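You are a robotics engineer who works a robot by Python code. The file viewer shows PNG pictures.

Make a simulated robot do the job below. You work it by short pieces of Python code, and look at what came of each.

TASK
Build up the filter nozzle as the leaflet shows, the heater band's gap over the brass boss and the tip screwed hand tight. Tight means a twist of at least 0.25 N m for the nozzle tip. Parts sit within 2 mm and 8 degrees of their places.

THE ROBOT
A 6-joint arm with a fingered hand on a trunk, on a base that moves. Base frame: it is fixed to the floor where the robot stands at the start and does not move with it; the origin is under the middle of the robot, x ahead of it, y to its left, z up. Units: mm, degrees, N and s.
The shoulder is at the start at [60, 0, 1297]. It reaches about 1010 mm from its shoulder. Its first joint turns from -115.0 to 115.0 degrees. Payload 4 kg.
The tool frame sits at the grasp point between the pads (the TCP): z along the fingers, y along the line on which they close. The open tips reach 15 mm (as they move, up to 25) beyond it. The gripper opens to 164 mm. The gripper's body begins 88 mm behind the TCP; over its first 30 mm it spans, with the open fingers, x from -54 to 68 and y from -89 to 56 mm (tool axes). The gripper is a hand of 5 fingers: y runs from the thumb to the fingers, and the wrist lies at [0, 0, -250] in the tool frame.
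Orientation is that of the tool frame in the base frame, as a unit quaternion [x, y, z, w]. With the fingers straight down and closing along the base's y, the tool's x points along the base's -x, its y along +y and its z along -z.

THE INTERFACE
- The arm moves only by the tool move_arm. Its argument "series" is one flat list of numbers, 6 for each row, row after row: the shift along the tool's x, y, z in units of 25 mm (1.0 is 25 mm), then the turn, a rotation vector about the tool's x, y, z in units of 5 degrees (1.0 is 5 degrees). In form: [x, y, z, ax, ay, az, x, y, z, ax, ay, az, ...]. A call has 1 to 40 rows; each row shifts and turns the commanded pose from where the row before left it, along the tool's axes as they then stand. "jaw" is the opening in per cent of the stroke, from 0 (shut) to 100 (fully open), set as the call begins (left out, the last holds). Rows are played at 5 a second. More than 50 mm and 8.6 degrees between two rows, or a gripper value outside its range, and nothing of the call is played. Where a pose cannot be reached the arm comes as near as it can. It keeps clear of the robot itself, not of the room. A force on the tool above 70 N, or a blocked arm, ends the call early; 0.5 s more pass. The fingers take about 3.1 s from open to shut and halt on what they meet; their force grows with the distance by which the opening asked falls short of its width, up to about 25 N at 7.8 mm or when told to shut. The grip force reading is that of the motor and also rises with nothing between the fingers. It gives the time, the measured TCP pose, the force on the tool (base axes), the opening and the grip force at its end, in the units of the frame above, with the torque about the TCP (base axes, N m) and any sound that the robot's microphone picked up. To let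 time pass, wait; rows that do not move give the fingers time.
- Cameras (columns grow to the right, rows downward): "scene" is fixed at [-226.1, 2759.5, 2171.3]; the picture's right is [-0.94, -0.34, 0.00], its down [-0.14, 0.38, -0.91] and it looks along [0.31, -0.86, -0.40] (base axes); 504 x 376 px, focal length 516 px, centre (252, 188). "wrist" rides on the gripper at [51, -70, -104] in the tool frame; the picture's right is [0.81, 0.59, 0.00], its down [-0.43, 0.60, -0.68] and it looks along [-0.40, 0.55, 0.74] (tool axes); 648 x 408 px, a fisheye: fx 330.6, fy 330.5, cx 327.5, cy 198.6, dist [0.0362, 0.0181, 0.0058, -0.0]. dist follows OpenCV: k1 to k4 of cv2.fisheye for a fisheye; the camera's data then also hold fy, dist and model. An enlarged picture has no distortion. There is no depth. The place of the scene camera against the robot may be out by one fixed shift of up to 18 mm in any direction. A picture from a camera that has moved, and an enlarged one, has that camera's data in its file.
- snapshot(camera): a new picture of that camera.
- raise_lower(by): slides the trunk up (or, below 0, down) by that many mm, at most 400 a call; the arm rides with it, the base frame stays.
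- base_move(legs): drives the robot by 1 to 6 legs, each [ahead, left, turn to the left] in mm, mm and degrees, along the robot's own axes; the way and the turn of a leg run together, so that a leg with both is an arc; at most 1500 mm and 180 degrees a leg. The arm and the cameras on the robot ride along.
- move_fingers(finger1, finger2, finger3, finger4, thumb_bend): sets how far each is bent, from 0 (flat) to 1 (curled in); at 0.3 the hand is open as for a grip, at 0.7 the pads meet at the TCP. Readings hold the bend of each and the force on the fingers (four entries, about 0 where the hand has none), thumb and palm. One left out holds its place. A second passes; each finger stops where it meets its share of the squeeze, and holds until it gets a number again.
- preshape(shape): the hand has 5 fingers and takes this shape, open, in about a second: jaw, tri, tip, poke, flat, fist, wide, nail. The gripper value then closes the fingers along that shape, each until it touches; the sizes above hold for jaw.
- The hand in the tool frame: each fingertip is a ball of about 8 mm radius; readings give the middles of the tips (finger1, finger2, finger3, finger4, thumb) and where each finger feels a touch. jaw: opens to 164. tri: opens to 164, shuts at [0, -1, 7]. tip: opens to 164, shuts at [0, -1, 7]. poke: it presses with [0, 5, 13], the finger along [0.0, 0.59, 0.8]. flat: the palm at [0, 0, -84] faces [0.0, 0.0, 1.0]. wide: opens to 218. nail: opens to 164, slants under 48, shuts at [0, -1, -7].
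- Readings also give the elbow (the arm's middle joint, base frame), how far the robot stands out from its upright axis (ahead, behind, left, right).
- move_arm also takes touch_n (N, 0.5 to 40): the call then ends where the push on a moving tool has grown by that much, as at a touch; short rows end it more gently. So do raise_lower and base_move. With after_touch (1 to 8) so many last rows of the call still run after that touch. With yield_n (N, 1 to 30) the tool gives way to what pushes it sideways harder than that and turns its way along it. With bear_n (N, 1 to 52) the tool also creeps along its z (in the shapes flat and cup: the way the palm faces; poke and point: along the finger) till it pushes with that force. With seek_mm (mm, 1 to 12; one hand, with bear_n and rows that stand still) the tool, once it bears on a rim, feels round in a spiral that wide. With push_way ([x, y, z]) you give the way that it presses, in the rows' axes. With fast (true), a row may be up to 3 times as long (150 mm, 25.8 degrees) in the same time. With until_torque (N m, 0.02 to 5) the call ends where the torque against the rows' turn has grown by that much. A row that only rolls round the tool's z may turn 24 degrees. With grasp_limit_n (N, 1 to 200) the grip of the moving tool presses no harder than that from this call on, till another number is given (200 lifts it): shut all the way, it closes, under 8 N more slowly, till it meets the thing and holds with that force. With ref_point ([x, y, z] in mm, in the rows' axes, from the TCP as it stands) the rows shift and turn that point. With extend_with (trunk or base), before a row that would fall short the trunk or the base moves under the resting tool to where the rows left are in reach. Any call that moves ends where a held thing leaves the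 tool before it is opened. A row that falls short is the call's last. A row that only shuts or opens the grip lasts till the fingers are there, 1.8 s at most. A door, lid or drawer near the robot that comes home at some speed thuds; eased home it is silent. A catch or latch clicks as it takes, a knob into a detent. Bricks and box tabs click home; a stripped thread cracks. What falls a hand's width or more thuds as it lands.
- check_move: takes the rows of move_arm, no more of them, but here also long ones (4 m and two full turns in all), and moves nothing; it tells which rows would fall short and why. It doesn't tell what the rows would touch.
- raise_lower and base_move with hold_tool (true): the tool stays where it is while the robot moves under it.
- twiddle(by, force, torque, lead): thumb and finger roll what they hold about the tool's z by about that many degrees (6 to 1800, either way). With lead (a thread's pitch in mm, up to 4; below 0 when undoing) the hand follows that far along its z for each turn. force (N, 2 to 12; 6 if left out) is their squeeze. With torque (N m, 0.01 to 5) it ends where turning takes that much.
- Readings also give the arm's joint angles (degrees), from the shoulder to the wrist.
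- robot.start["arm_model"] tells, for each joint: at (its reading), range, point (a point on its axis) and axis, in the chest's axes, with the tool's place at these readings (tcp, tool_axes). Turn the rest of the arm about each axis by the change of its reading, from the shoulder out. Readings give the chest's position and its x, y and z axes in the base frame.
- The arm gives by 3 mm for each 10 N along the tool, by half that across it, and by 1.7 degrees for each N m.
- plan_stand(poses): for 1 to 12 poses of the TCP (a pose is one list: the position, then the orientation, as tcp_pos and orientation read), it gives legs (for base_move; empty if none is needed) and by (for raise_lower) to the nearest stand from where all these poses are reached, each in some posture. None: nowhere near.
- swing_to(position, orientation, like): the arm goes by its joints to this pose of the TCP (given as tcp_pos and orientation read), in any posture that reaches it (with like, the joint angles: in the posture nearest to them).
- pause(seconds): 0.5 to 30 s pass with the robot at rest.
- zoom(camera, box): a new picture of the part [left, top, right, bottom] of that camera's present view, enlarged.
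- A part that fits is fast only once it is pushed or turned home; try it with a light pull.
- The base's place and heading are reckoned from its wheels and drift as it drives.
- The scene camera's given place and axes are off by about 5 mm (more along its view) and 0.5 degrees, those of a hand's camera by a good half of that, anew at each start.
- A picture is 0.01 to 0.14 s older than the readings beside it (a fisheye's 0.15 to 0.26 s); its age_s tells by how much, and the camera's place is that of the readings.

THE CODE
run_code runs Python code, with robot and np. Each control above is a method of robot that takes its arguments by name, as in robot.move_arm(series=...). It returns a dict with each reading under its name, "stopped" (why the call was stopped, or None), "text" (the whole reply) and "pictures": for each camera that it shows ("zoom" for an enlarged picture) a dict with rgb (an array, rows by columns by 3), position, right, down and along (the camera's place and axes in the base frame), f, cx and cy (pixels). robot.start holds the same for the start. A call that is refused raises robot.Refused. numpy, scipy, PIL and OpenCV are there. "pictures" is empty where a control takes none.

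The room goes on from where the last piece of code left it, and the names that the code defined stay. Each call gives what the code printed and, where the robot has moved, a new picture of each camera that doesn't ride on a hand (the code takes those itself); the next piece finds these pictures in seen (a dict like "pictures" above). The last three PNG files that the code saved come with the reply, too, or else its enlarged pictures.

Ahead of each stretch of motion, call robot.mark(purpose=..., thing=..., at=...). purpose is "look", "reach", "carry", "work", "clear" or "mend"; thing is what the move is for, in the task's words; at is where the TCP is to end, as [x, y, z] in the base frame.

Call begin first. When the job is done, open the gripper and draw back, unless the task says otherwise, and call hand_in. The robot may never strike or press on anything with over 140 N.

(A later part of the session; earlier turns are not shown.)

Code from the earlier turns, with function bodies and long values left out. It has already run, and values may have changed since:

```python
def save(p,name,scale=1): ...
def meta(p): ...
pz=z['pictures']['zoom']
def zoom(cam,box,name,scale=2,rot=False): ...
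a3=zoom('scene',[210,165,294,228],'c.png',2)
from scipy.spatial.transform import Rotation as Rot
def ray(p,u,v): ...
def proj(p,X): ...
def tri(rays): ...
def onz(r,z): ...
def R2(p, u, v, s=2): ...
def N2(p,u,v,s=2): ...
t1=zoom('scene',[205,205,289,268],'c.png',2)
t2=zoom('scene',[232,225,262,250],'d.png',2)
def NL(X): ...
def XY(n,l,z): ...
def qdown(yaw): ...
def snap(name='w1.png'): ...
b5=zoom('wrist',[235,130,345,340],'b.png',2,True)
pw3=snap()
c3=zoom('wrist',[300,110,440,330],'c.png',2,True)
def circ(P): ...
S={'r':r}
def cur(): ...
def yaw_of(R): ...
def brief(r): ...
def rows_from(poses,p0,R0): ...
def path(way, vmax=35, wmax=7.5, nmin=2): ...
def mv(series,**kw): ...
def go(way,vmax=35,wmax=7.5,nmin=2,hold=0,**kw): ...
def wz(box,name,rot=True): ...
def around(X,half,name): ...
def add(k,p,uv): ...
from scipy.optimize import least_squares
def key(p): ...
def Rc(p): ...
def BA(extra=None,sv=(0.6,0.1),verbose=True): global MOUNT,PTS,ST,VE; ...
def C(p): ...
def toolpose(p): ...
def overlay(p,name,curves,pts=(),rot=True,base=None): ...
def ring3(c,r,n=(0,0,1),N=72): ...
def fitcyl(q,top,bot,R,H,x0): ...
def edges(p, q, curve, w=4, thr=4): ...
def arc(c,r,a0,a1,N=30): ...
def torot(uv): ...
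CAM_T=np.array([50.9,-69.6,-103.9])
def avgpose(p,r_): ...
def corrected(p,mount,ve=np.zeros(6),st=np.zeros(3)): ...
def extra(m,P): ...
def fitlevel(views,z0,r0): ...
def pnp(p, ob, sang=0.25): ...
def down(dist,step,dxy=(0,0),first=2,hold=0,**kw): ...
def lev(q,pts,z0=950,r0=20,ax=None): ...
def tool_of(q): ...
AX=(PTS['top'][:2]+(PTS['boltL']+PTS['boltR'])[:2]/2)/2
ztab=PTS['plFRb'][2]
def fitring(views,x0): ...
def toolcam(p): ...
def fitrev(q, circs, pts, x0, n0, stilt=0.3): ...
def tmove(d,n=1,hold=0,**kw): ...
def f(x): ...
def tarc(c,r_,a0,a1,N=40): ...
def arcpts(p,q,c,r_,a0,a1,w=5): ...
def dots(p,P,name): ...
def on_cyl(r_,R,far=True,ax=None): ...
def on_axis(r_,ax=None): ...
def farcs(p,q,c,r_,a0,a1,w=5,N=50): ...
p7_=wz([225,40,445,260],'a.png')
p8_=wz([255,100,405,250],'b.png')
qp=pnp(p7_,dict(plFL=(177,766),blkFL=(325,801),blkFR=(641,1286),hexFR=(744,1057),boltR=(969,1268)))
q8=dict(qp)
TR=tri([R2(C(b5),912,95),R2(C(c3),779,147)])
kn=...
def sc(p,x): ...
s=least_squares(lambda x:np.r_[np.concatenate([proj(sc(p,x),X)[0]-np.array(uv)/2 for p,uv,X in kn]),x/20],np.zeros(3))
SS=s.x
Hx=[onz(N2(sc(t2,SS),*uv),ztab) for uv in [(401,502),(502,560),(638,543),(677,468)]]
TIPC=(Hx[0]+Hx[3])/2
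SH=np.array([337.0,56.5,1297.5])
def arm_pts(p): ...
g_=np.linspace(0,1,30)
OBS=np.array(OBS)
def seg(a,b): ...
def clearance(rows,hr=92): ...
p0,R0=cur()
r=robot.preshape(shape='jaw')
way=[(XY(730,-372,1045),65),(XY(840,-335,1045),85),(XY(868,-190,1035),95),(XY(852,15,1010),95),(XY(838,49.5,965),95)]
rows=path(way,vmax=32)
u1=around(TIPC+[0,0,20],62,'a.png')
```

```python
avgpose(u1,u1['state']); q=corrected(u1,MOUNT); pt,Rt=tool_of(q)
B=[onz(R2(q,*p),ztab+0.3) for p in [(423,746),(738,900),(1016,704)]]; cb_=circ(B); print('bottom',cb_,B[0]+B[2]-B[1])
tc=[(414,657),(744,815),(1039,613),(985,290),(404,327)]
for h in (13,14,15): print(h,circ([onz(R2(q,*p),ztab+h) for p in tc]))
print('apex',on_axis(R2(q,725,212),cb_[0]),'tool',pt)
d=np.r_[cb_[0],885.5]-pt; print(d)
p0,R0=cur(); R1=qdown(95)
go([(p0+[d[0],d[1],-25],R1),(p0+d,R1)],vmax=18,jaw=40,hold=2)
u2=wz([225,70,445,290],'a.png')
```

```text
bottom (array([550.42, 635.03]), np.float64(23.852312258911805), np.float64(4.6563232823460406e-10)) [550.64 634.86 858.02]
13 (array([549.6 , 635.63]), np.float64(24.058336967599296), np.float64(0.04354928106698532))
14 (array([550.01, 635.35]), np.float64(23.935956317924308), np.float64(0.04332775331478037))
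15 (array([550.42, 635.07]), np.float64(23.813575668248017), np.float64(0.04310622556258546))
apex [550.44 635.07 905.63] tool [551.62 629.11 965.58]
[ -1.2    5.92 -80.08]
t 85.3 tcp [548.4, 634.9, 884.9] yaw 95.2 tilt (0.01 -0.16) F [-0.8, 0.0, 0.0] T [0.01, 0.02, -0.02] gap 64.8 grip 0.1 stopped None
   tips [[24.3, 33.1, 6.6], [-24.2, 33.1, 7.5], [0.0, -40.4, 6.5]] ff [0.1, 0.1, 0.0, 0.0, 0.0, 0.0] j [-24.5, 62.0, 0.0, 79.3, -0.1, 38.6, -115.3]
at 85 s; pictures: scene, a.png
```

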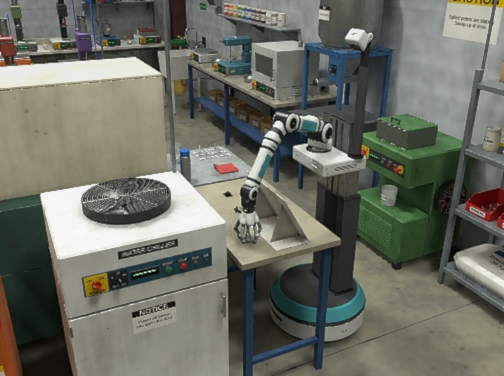

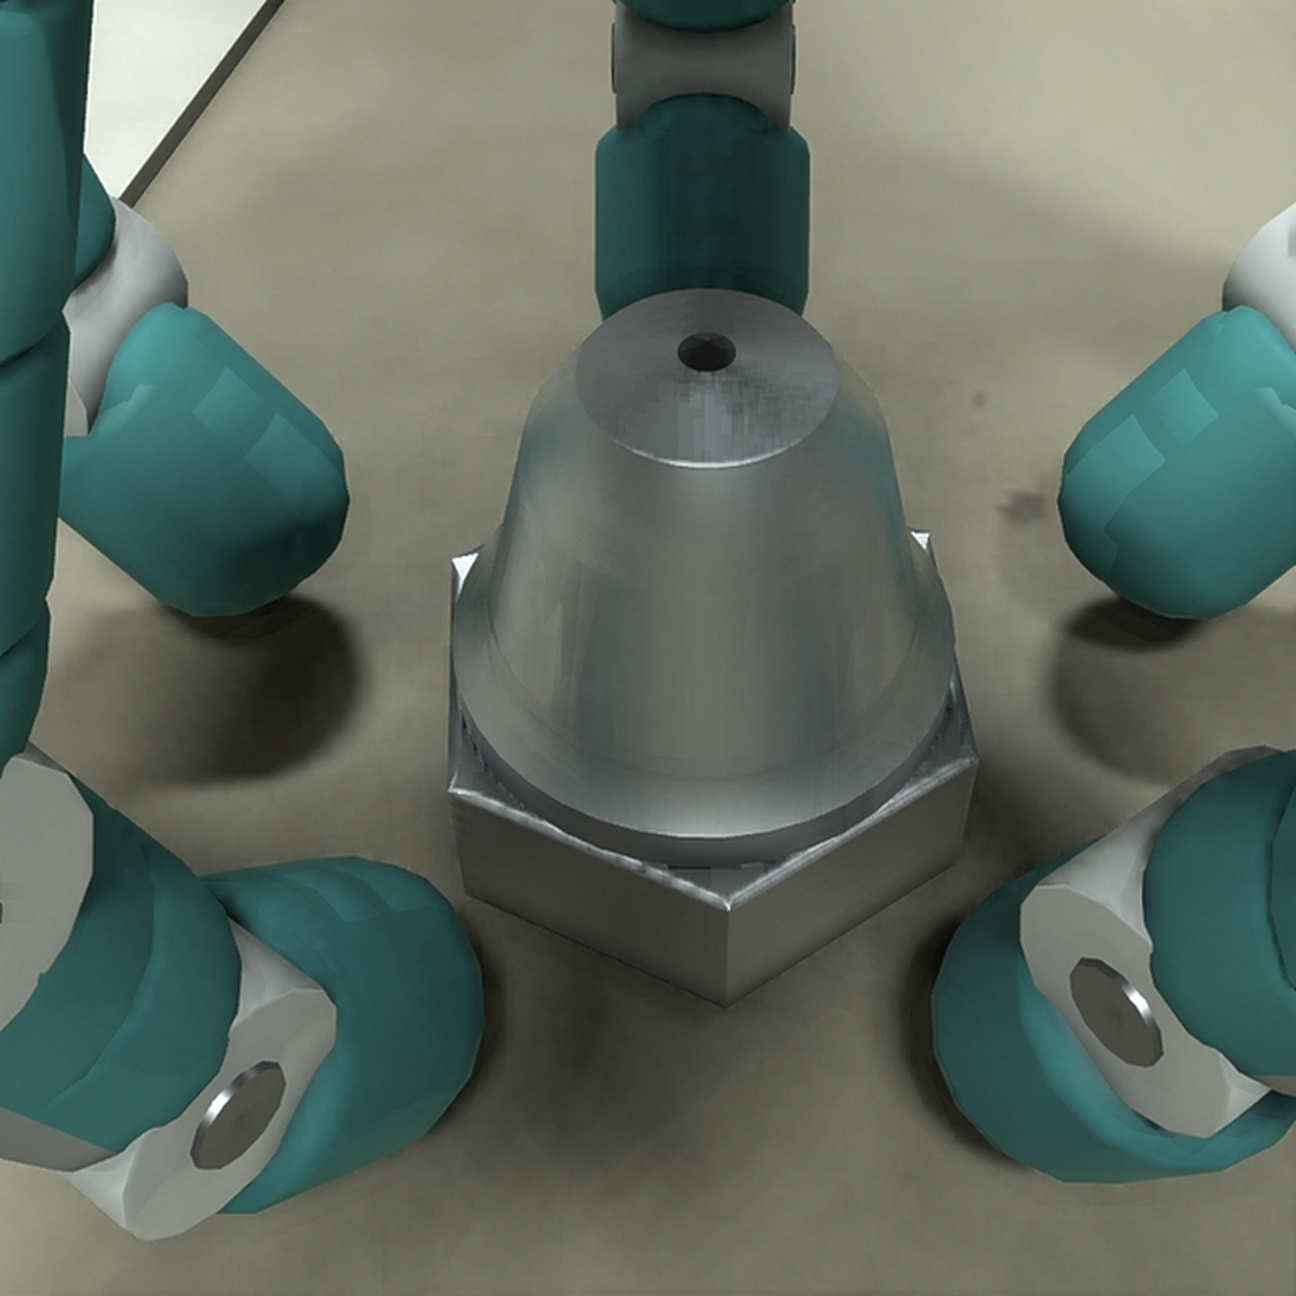

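```python
TIPM=dict(R=23.85,h0=0.3,h1=14.85,ha=47.9)
def tipfit(q,bot,top,apex,x0=(0,0,25),a0=-58,up=(0,0,-1),stilt=3,prior=None):
    # bot/top: {corner index: pixel}; in the tool frame, index+1 is 60 degrees on about tool z
    def un(x):
        R=Rot.from_rotvec(np.radians([x[4],x[5],0])).as_matrix(); return x[:3],R
    def pt(x,k,h,r_):
        c,R=un(x); a=np.radians(x[3]+60*k); return c+R@np.array([r_*np.cos(a),r_*np.sin(a),-h])
    def f(x):
        res=[]
        for D,h in ((bot,TIPM['h0']),(top,TIPM['h1'])):
            for k,uv in D.items(): res+=list((proj(q,pt(x,k,h,TIPM['R']))[0]-[648-uv[0]/2,648-uv[1]/2])/0.8)
        res+=list((proj(q,pt(x,0,TIPM['ha'],0))[0]-[648-apex[0]/2,648-apex[1]/2])/0.5)
        return np.r_[res,x[4:]/stilt]
    s=least_squares(f,np.r_[x0,a0,0,0],loss='soft_l1'); c,R=un(s.x); n=R@np.array([0,0,-1.]); print('foot',c,'corner az %.1f'%s.x[3],'lean',np.degrees(n[:2]),'rms %.2f'%np.std(s.fun)); return c,n,s.x[3]
tipfit(toolcam(u1),{1:(423,746),0:(738,900),-1:(1016,704)},{1:(414,657),0:(744,815),-1:(1039,613),-2:(985,290),2:(404,327)},(725,212),x0=(0,0,108))
cT,nT,aT=tipfit(toolcam(u2),{1:(465,893),0:(726,1007),-1:(959,860)},{1:(449,794),0:(729,911),-1:(979,759),-2:(929,533),2:(452,560)},(707,352))
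```

```text
foot [ -5.36   0.79 108.17] corner az -58.4 lean [-0.49  0.05] rms 0.58
foot [ 0.02 -0.54 28.17] corner az -58.5 lean [-0.04  0.14] rms 0.40
at 85 s; pictures: none, as the robot has not moved
```

```python
r=tmove([0,0,6.6],n=3,touch_n=3)
r=mv([0.]*6,jaw=0,grasp_limit_n=16); print(r.get('touch')); print(r['fingertips'])
u3=wz([225,70,445,290],'a.png')
```

```text
t 86.3 tcp [550.9, 633.4, 879.0] yaw 95.2 tilt (0.01 -0.16) F [-1.0, 0.0, 0.5] T [-0.02, -0.01, 0.02] gap 64.8 grip 0.1 stopped None
   tips [[24.3, 33.1, 6.6], [-24.2, 33.1, 7.5], [0.0, -40.4, 6.5]] ff [0.0, 0.1, 0.0, 0.1, 0.0, 0.0] j [-24.4, 62.7, 0.0, 78.9, -0.1, 38.4, -115.4]
t 87.8 tcp [550.0, 634.4, 877.9] yaw 95.2 tilt (0.01 -0.16) F [0.1, 0.7, 0.2] T [0.02, 0.0, 0.0] gap 40.1 grip 16.0 stopped None
   tips [[16.1, 20.5, 6.3], [-17.4, 21.5, 6.7], [-0.3, -27.4, 5.5]] ff [10.4, 11.2, 10.9, 9.9, 10.4, 0.0] j [-24.4, 62.8, 0.0, 78.8, -0.1, 38.4, -115.4]
[[20.9, -6.3, 5.5], [12.0, 19.4, 6.4], [-12.1, 17.2, 5.6], [-21.4, -5.3, 5.9], [-0.2, -22.2, 5.8]]
[[26.6, -9.2, 6.0], [16.1, 20.5, 6.3], [-17.4, 21.5, 6.7], [-25.9, -8.0, 6.1], [-0.3, -27.4, 5.5]]
at 88 s; pictures: scene, a.png
```

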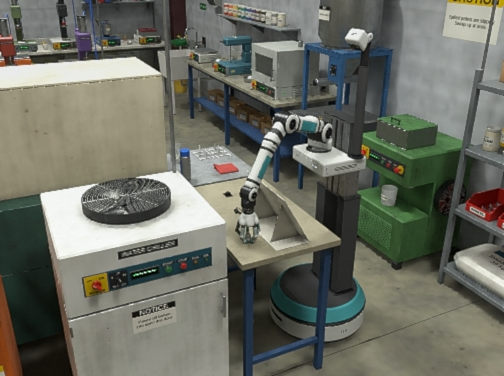

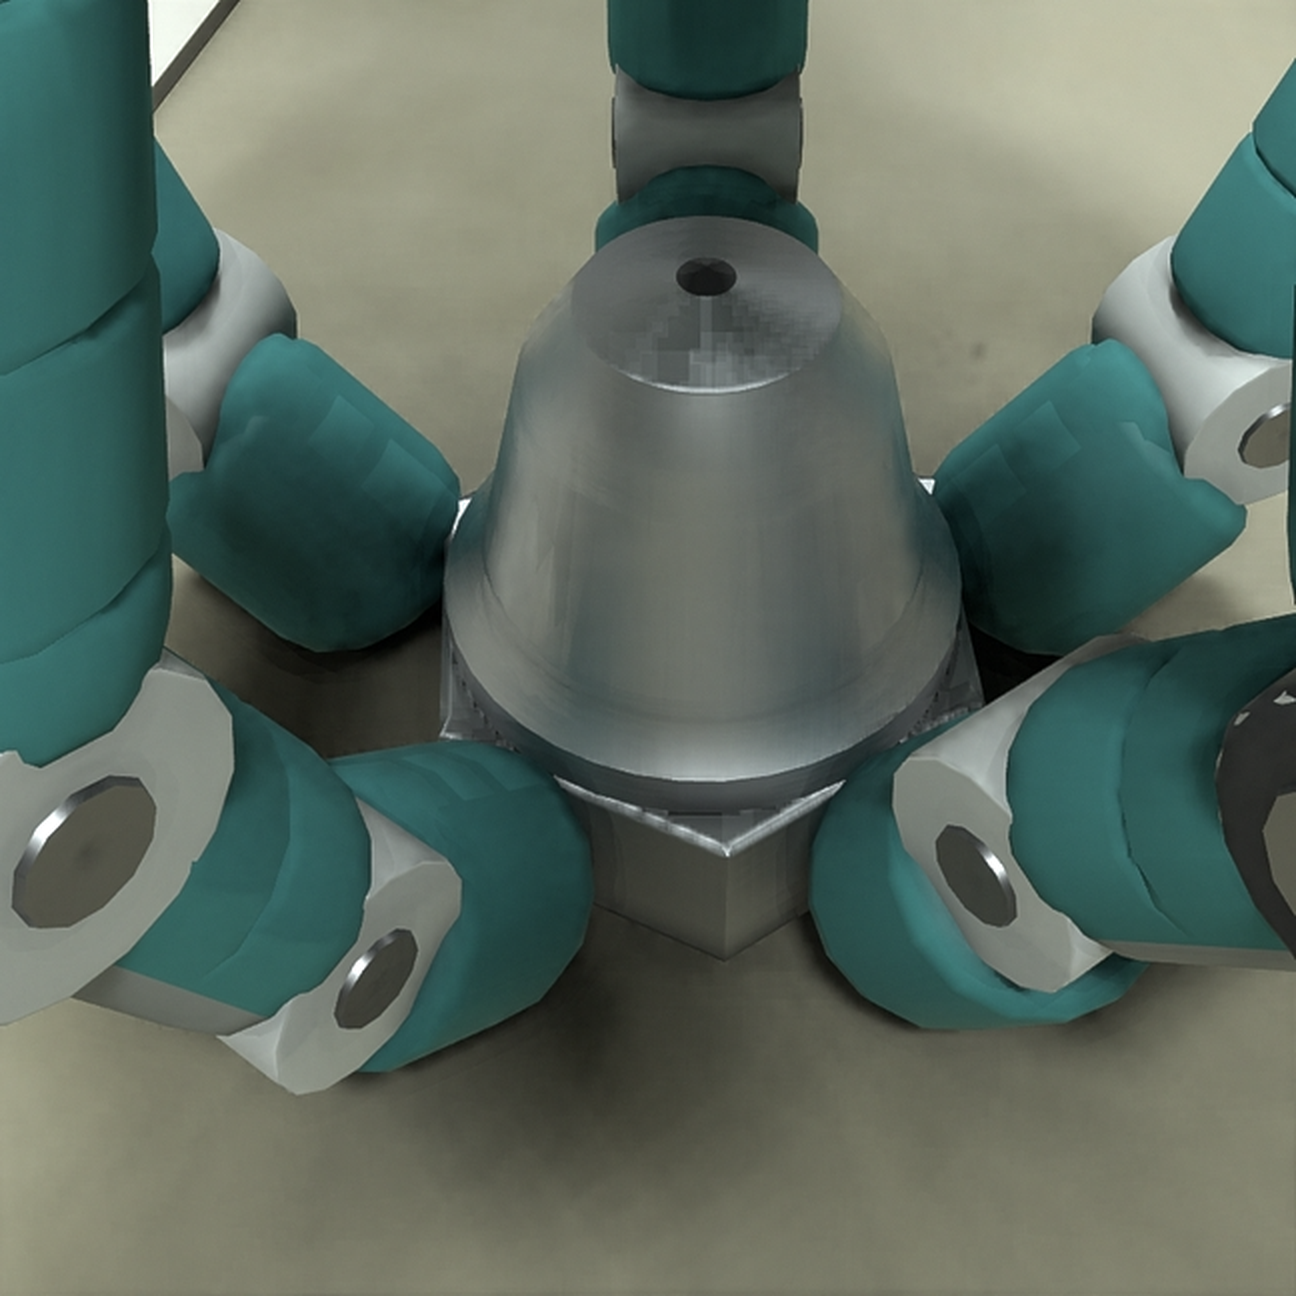

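```python
cT,nT,aT=tipfit(toolcam(u3),{0:(724,962)},{1:(440,738),0:(727,857),-1:(985,707),-2:(934,479)},(706,276),x0=(0,0,21))
robot.mark(purpose='carry',thing='nozzle tip',at=[658,193,995])
p0,R0=cur()
way=[(p0+[2,2,50],95),(XY(858,25,1000),95),(XY(868,-190,1045),95),(XY(835,-335,1058),95),(XY(720,-368,1062),95),(np.r_[AX+[8,-2],1060],95),(np.r_[AX,1036],95)]
rows=path(way,vmax=28); print(len(rows)//6,clearance(rows,85))
r=mv(rows[:6*40]+[0.]*6*min(2,40-len(rows)//6)); print(r.get('touch'))
pw12=snap()
v1=wz([215,0,445,230],'a.png'); v2=wz([225,70,445,290],'b.png')
```

```text
foot [-0.21  0.12 22.11] corner az -58.3 lean [-0.17  0.13] rms 0.62
30 [32.46 92.27 65.86 45.88]
t 94.9 tcp [657.4, 192.8, 1038.0] yaw 94.6 tilt (-0.32 -0.17) F [-0.8, 0.3, -2.7] T [-0.01, 0.0, 0.03] gap 39.2 grip 15.9 stopped None
   tips [[16.0, 22.5, 7.2], [-15.5, 22.2, 7.6], [-0.2, -25.1, 6.2]] ff [13.6, 17.9, 18.5, 12.6, 11.8, 0.1] j [22.4, 14.7, 0.0, 137.5, -0.1, 28.1, -161.7]
[[20.7, -5.3, 6.1], [11.5, 20.1, 6.9], [-12.1, 20.1, 7.0], [-21.1, -4.5, 6.1], [0.0, -19.4, 7.0]]
at 95 s; pictures: scene, w1.png, a.png, b.png
```

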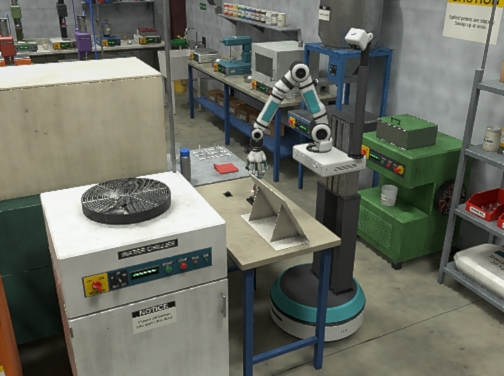

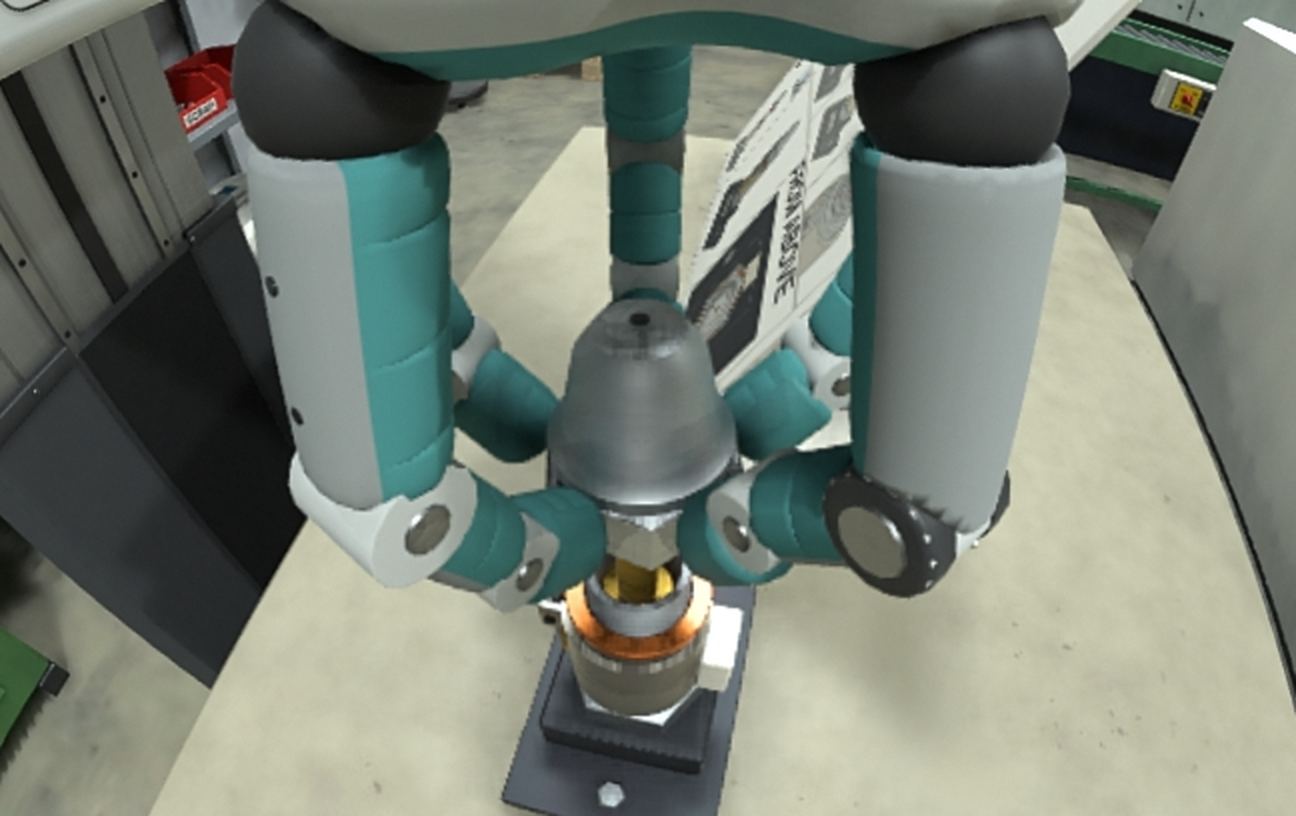

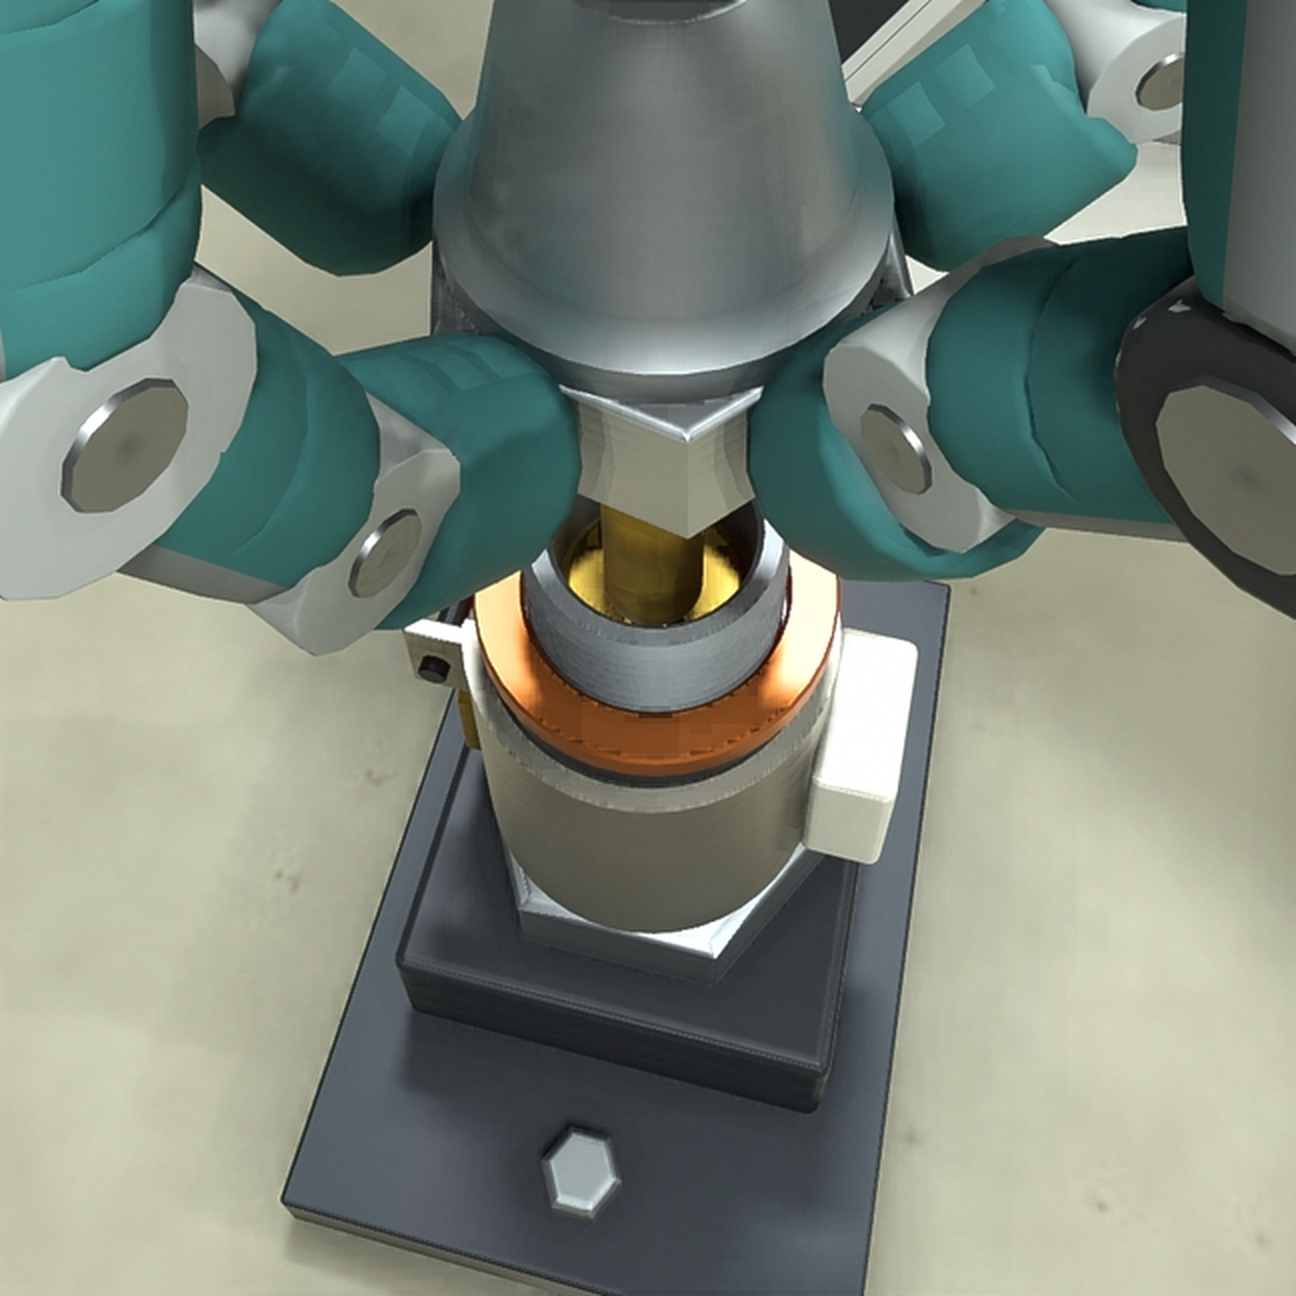

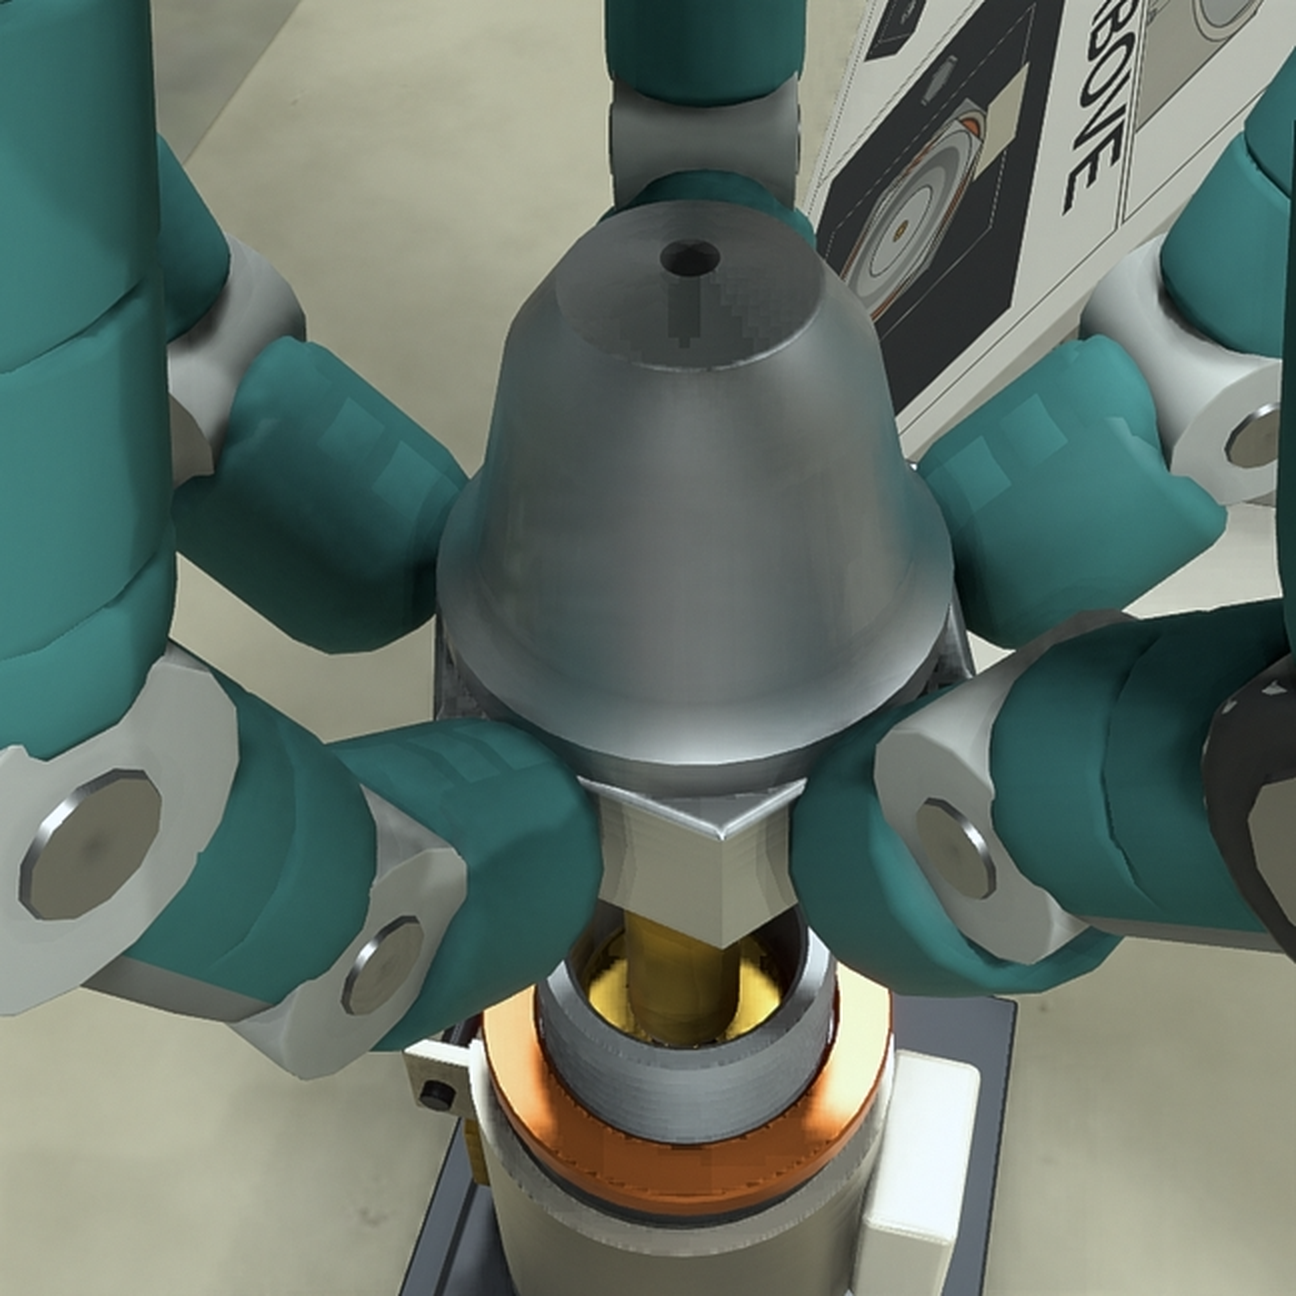

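```python
def levT(q,pts,c,n,h0,r0):
    def f(x):
        out=[]
        for p in pts:
            o,d=R2(q,*p); cc=c+x[0]*n; X=o+d*((cc-o)@n)/(d@n); out.append(np.linalg.norm(X-cc)-x[1])
        return out
    s=least_squares(f,[h0,r0]); return s.x,np.std(s.fun)
def arcT(c,n,h,r_,a0,a1,N=40):
    a=np.array([1,0,0.])-n*n[0]; a/=np.linalg.norm(a); b=np.cross(a,n); t=np.radians(np.linspace(a0,a1,N)); return c+h*n+r_*(np.outer(np.cos(t),a)+np.outer(np.sin(t),b))
c3_,n3_,_=tipfit(toolcam(u3),{0:(724,962)},{1:(440,738),0:(727,857),-1:(985,707),-2:(934,479)},(706,276),x0=(0,0,21),stilt=0.3)
qt=toolcam(u3)
COL=levT(qt,[(445,590),(470,680),(560,752),(705,781),(850,746),(935,675),(961,585)],c3_,n3_,18,20.3); CAP=levT(qt,[(572,300),(620,370),(706,394),(790,372),(841,300),(706,216)],c3_,n3_,45,9.5); print(COL,CAP)
def tipfit2(p,col,cap,top,bot,apex,x0,stilt=3):
    q=toolcam(p)
    def un(x):
        R=Rot.from_rotvec(np.radians([x[4],x[5],0])).as_matrix(); return x[:3],R
    def f(x):
        c,R=un(x); n=R@[0,0,-1.]; res=[]
        for (h,r_),P in ((COL[0],col),(CAP[0],cap)):
            for uv in P:
                o,d=R2(q,*uv); cc=c+h*n; X=o+d*((cc-o)@n)/(d@n); res.append((np.linalg.norm(X-cc)-r_)/0.12)
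        for D,h in ((bot,TIPM['h0']),(top,TIPM['h1'])):
            for k,uv in D.items():
                a=np.radians(x[3]+60*k); res+=list((proj(q,c+R@[TIPM['R']*np.cos(a),TIPM['R']*np.sin(a),-h])[0]-[648-uv[0]/2,648-uv[1]/2])/0.7)
        res+=list((proj(q,c+TIPM['ha']*n)[0]-[648-apex[0]/2,648-apex[1]/2])/0.5)
        return np.r_[res,x[4:]/stilt,(x[2]-x0[2])/1.0]
    s=least_squares(f,np.r_[x0,0,0],loss='soft_l1'); c,R=un(s.x); n=R@[0,0,-1.]; print('foot',c,'corner az %.1f'%s.x[3],'lean',np.degrees(n[:2]),'rms %.2f'%np.std(s.fun)); return c,n
cT,nT=tipfit2(v2,[(437,575),(462,662),(550,735),(697,765),(840,730),(927,655),(953,567)],[(556,282),(605,348),(690,372),(775,349),(824,283),(690,199)],{0:(722,839)},{0:(723,948)},(690,257),[0,1,22.1,-58])
avgpose(v1,v1['state'])
qv=pnp(v1,dict(plFR=(282,1200),plBL=(950,587),blkFR=(397,962),blkBR=(828,1068),hexFR=(521,909),hexBR=(715,957),boltR=(581,1173)))
print('bore',circ([onz(R2(qv,*p),973.6) for p in [(549,545),(580,603),(655,629),(730,603),(763,540)]]),AX)
pt,Rt=tool_of(qv); foot=pt+Rt.apply(cT); nW=Rt.apply(nT); print('tool',pt,'tool tilt',np.degrees(Rt.apply([0,0,1])[:2]),'foot',foot,'off',foot[:2]-AX,'lean',np.degrees(nW[:2]))
```

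```text
foot [-0.21  0.13 22.03] corner az -58.3 lean [-0.1   0.03] rms 0.63
(array([18.76, 20.09]), np.float64(0.16703699898602356)) (array([45.9 ,  8.99]), np.float64(0.1028960443326295))
foot [-0.26  0.8  21.47] corner az -58.8 lean [0.04 1.3 ] rms 0.79
pnp [ 2.14 -0.87 -0.13  0.02 -0.18  0.11] rms 1.1544858572759404
bore (array([657.7 , 193.03]), np.float64(12.555607112185623), np.float64(0.0500254049437082)) [658.02 193.05]
tool [ 660.82  192.61 1038.15] tool tilt [-0.22 -0.07] foot [ 659.92  192.78 1016.69] off [ 1.89 -0.27] lean [-1.07 -0.08]
at 95 s; pictures: none, as the robot has not moved
```

```python
p0,R0=cur()
dR=Rot.from_rotvec(np.radians([-0.05,1.0,0])); ft=p0+R0.apply(cT)
p1=ft+dR.apply(p0-ft)+[-2.0,0.3,0]
go([(p1+[0,0,-14],dR*R0),(p1+[0,0,-38],dR*R0)],vmax=9,hold=2)
v3=wz([215,0,445,230],'a.png'); v4=wz([225,70,445,290],'b.png')
```

```text
t 96.8 tcp [655.8, 195.0, 997.7] yaw 94.6 tilt (-0.97 -0.04) F [0.6, 0.1, -1.7] T [-0.01, 0.0, -0.01] gap 39.2 grip 16.3 stopped None
   tips [[16.0, 22.5, 7.2], [-15.6, 23.0, 6.7], [0.3, -25.0, 4.8]] ff [13.0, 18.0, 18.8, 12.0, 10.8, 0.0] j [22.3, 21.6, 0.0, 136.8, 1.2, 22.4, -162.9]
at 97 s; pictures: scene, a.png, b.png
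```

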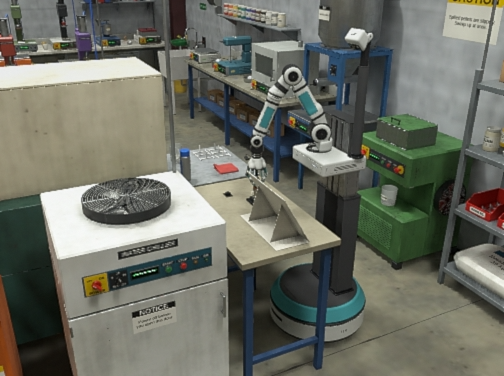

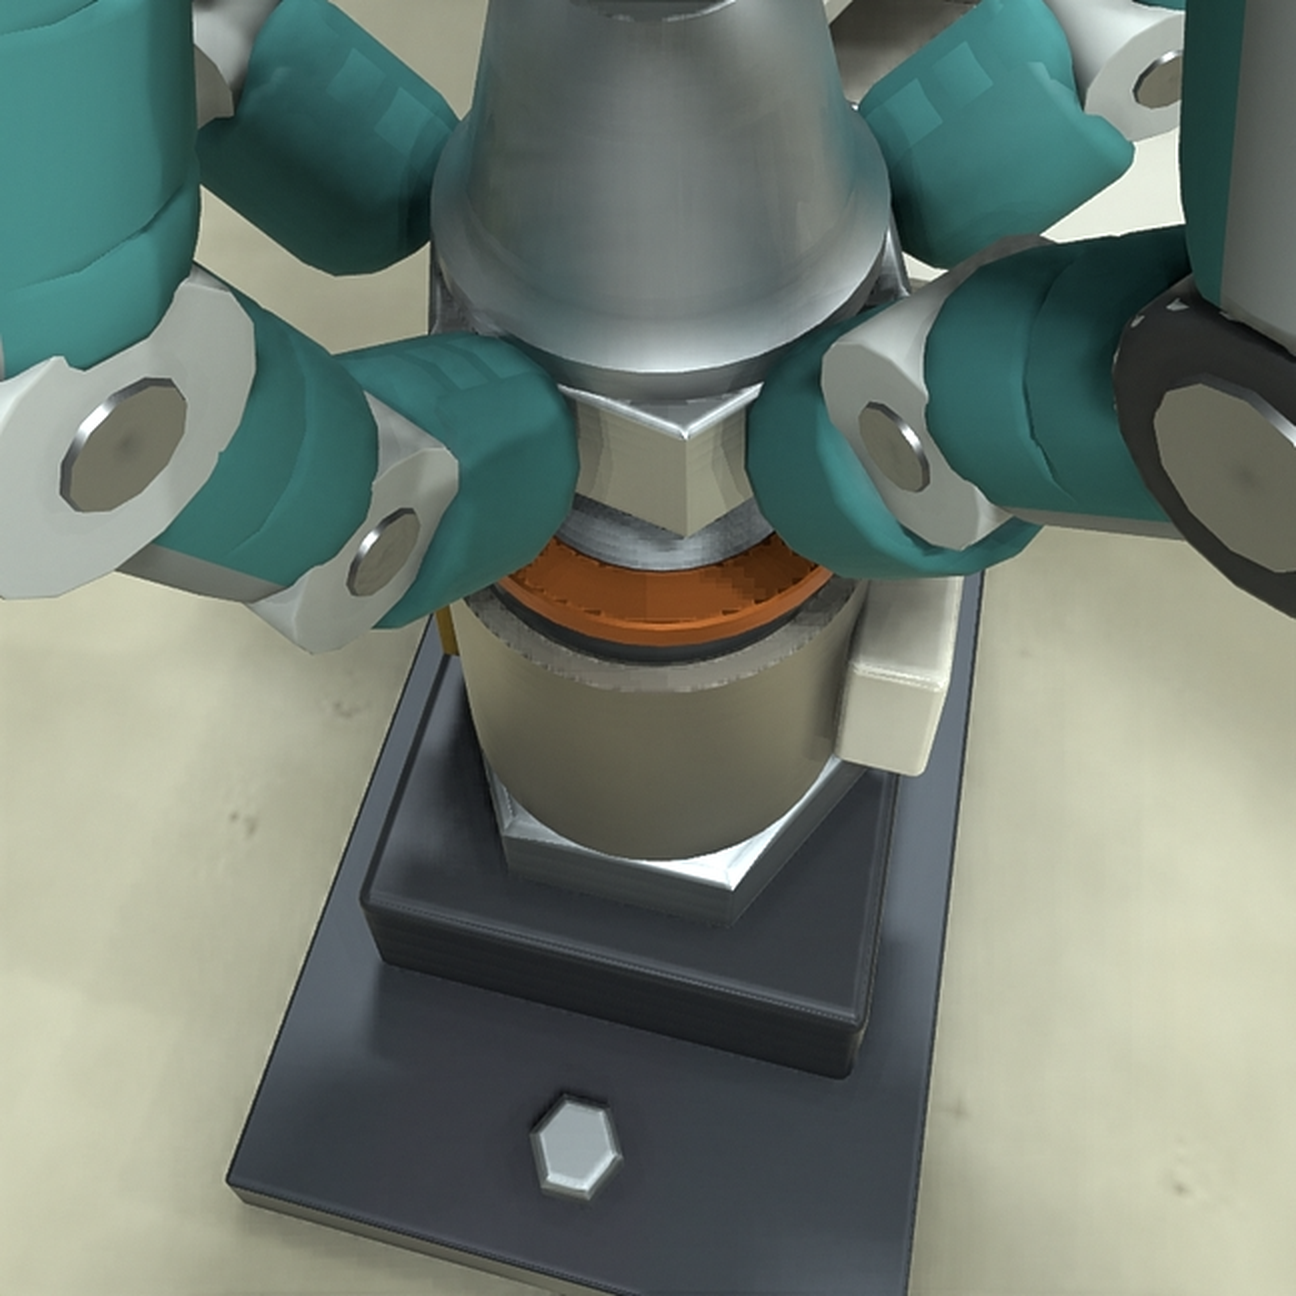

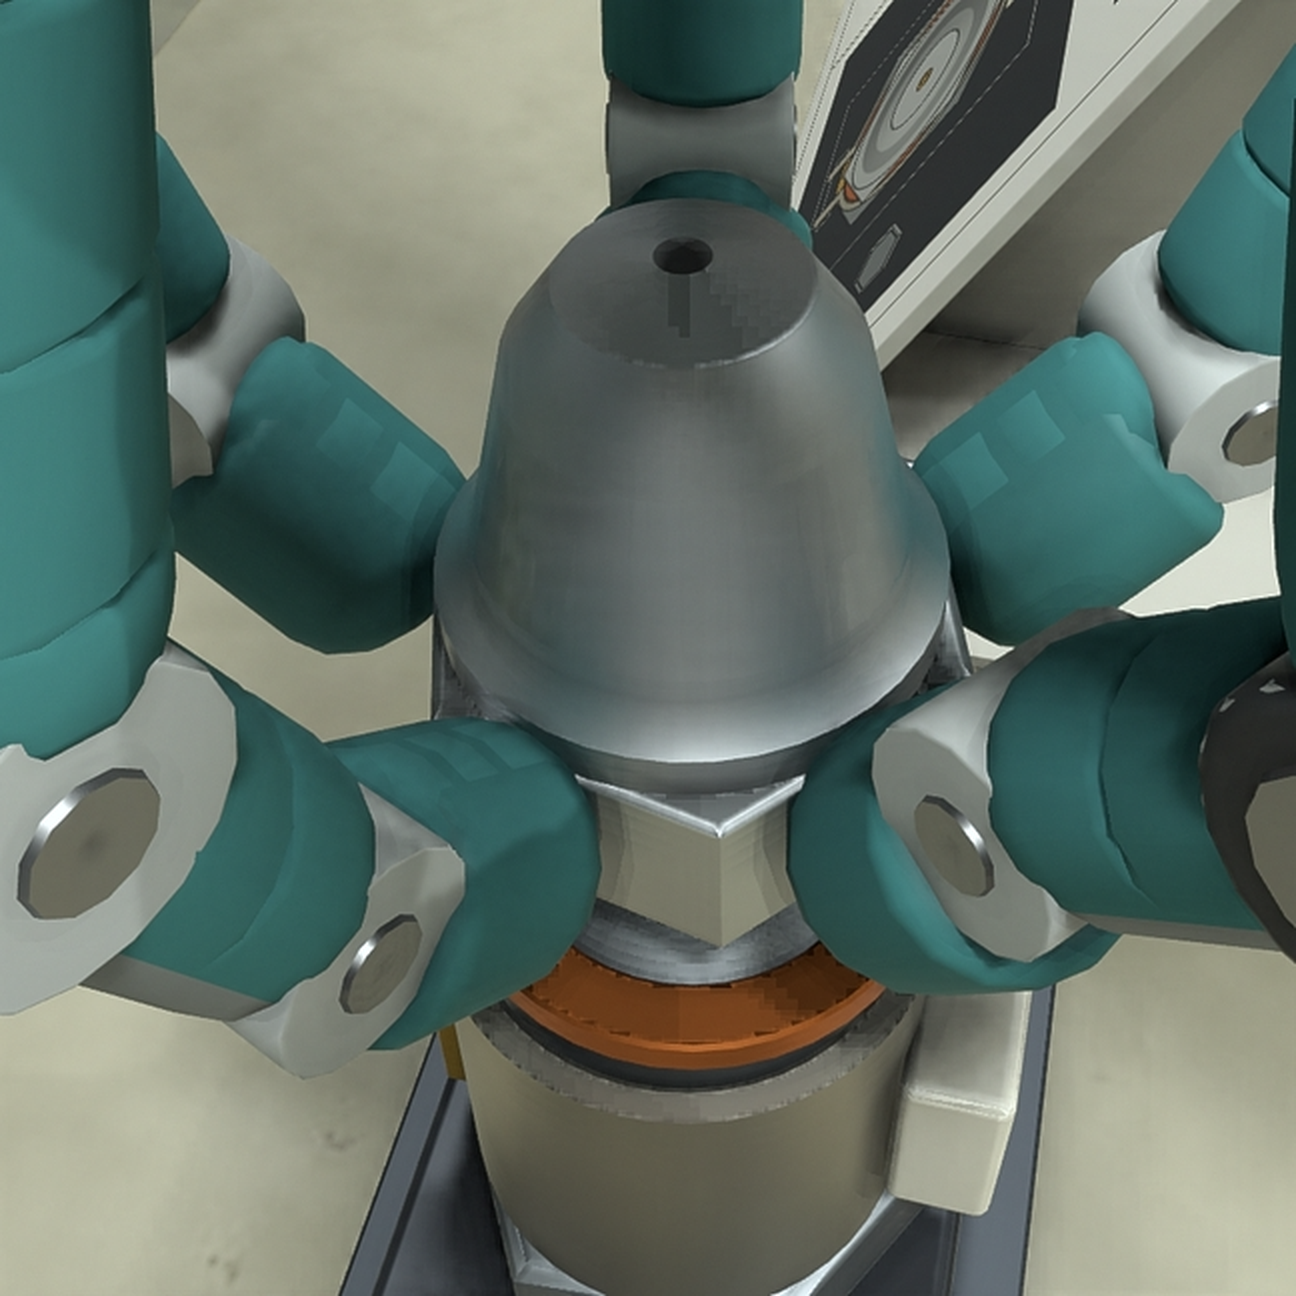

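```python
cT,nT=tipfit2(v4,[(433,575),(458,662),(546,734),(693,763),(836,728),(923,653),(949,565)],[(549,281),(598,346),(683,369),(768,347),(817,281),(683,197)],{0:(719,837)},{0:(721,946)},(683,255),[0,1,21.7,-58])
avgpose(v3,v3['state'])
qv=pnp(v3,dict(plFR=(226,1181),blkFR=(361,902),blkBR=(863,1026),hexFR=(503,833),hexBR=(734,888),boltR=(576,1145)))
print('ring lower edge',circ([onz(R2(qv,*p),956.9) for p in [(502,587),(570,628),(660,646),(750,631),(822,587)]]),'band foot',circ([onz(R2(qv,*p),907.6) for p in [(497,770),(560,833),(660,860),(760,832),(828,762)]]),AX)
pt,Rt=tool_of(qv); foot=pt+Rt.apply(cT); nW=Rt.apply(nT); print('tool',pt,'tool tilt',np.degrees(Rt.apply([0,0,1])[:2]),'foot',foot,'off',foot[:2]-AX,'lean',np.degrees(nW[:2]))
```

```text
foot [-0.11  0.99 21.32] corner az -59.0 lean [0.29 1.43] rms 0.75
pnp [ 0.41 -0.69 -1.07 -0.12 -0.27  0.14] rms 0.7836854048402263
ring lower edge (array([657.24, 193.31]), np.float64(22.70061273878333), np.float64(0.04018778745850863)) band foot (array([658.03, 192.29]), np.float64(23.58183140161661), np.float64(0.029177789448807962)) [658.02 193.05]
tool [657.12 194.12 996.99] tool tilt [-0.78 -0.02] foot [655.84 194.14 975.68] off [-2.18  1.1 ] lean [-0.62 -0.39]
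at 97 s; pictures: none, as the robot has not moved
```

```python
p0,R0=cur()
poses=[(p0+[1.9,-1.1,-d],R0) for d in [0,0.5]+list(np.arange(2,17,1.5))]
r=mv(rows_from(poses,p0,R0),touch_n=5); print(r.get('touch'))
v5=wz([215,0,445,230],'a.png'); v6=wz([225,70,445,290],'b.png')
```

```text
t 99.0 tcp [657.5, 192.6, 990.8] yaw 94.6 tilt (-0.97 -0.04) F [-0.3, 2.3, -2.4] T [-0.05, 0.03, 0.03] gap 38.8 grip 15.8 stopped stopped in row 8: the force on the tool changed by as much as was asked; the commanded pose now lies on the row's line, as far along as the tool got
   tips [[16.0, 22.5, 7.2], [-16.2, 23.4, 7.0], [-0.4, -24.9, 6.4]] ff [13.3, 18.6, 20.0, 12.7, 9.4, 0.0] j [22.8, 23.0, 0.0, 136.6, 1.2, 21.3, -163.3]
[[20.9, -4.9, 6.6], [12.5, 20.0, 6.8], [-11.8, 21.1, 6.9], [-20.7, -3.4, 6.3], [0.0, -20.3, 5.4]]
at 99 s; pictures: scene, a.png, b.png
```

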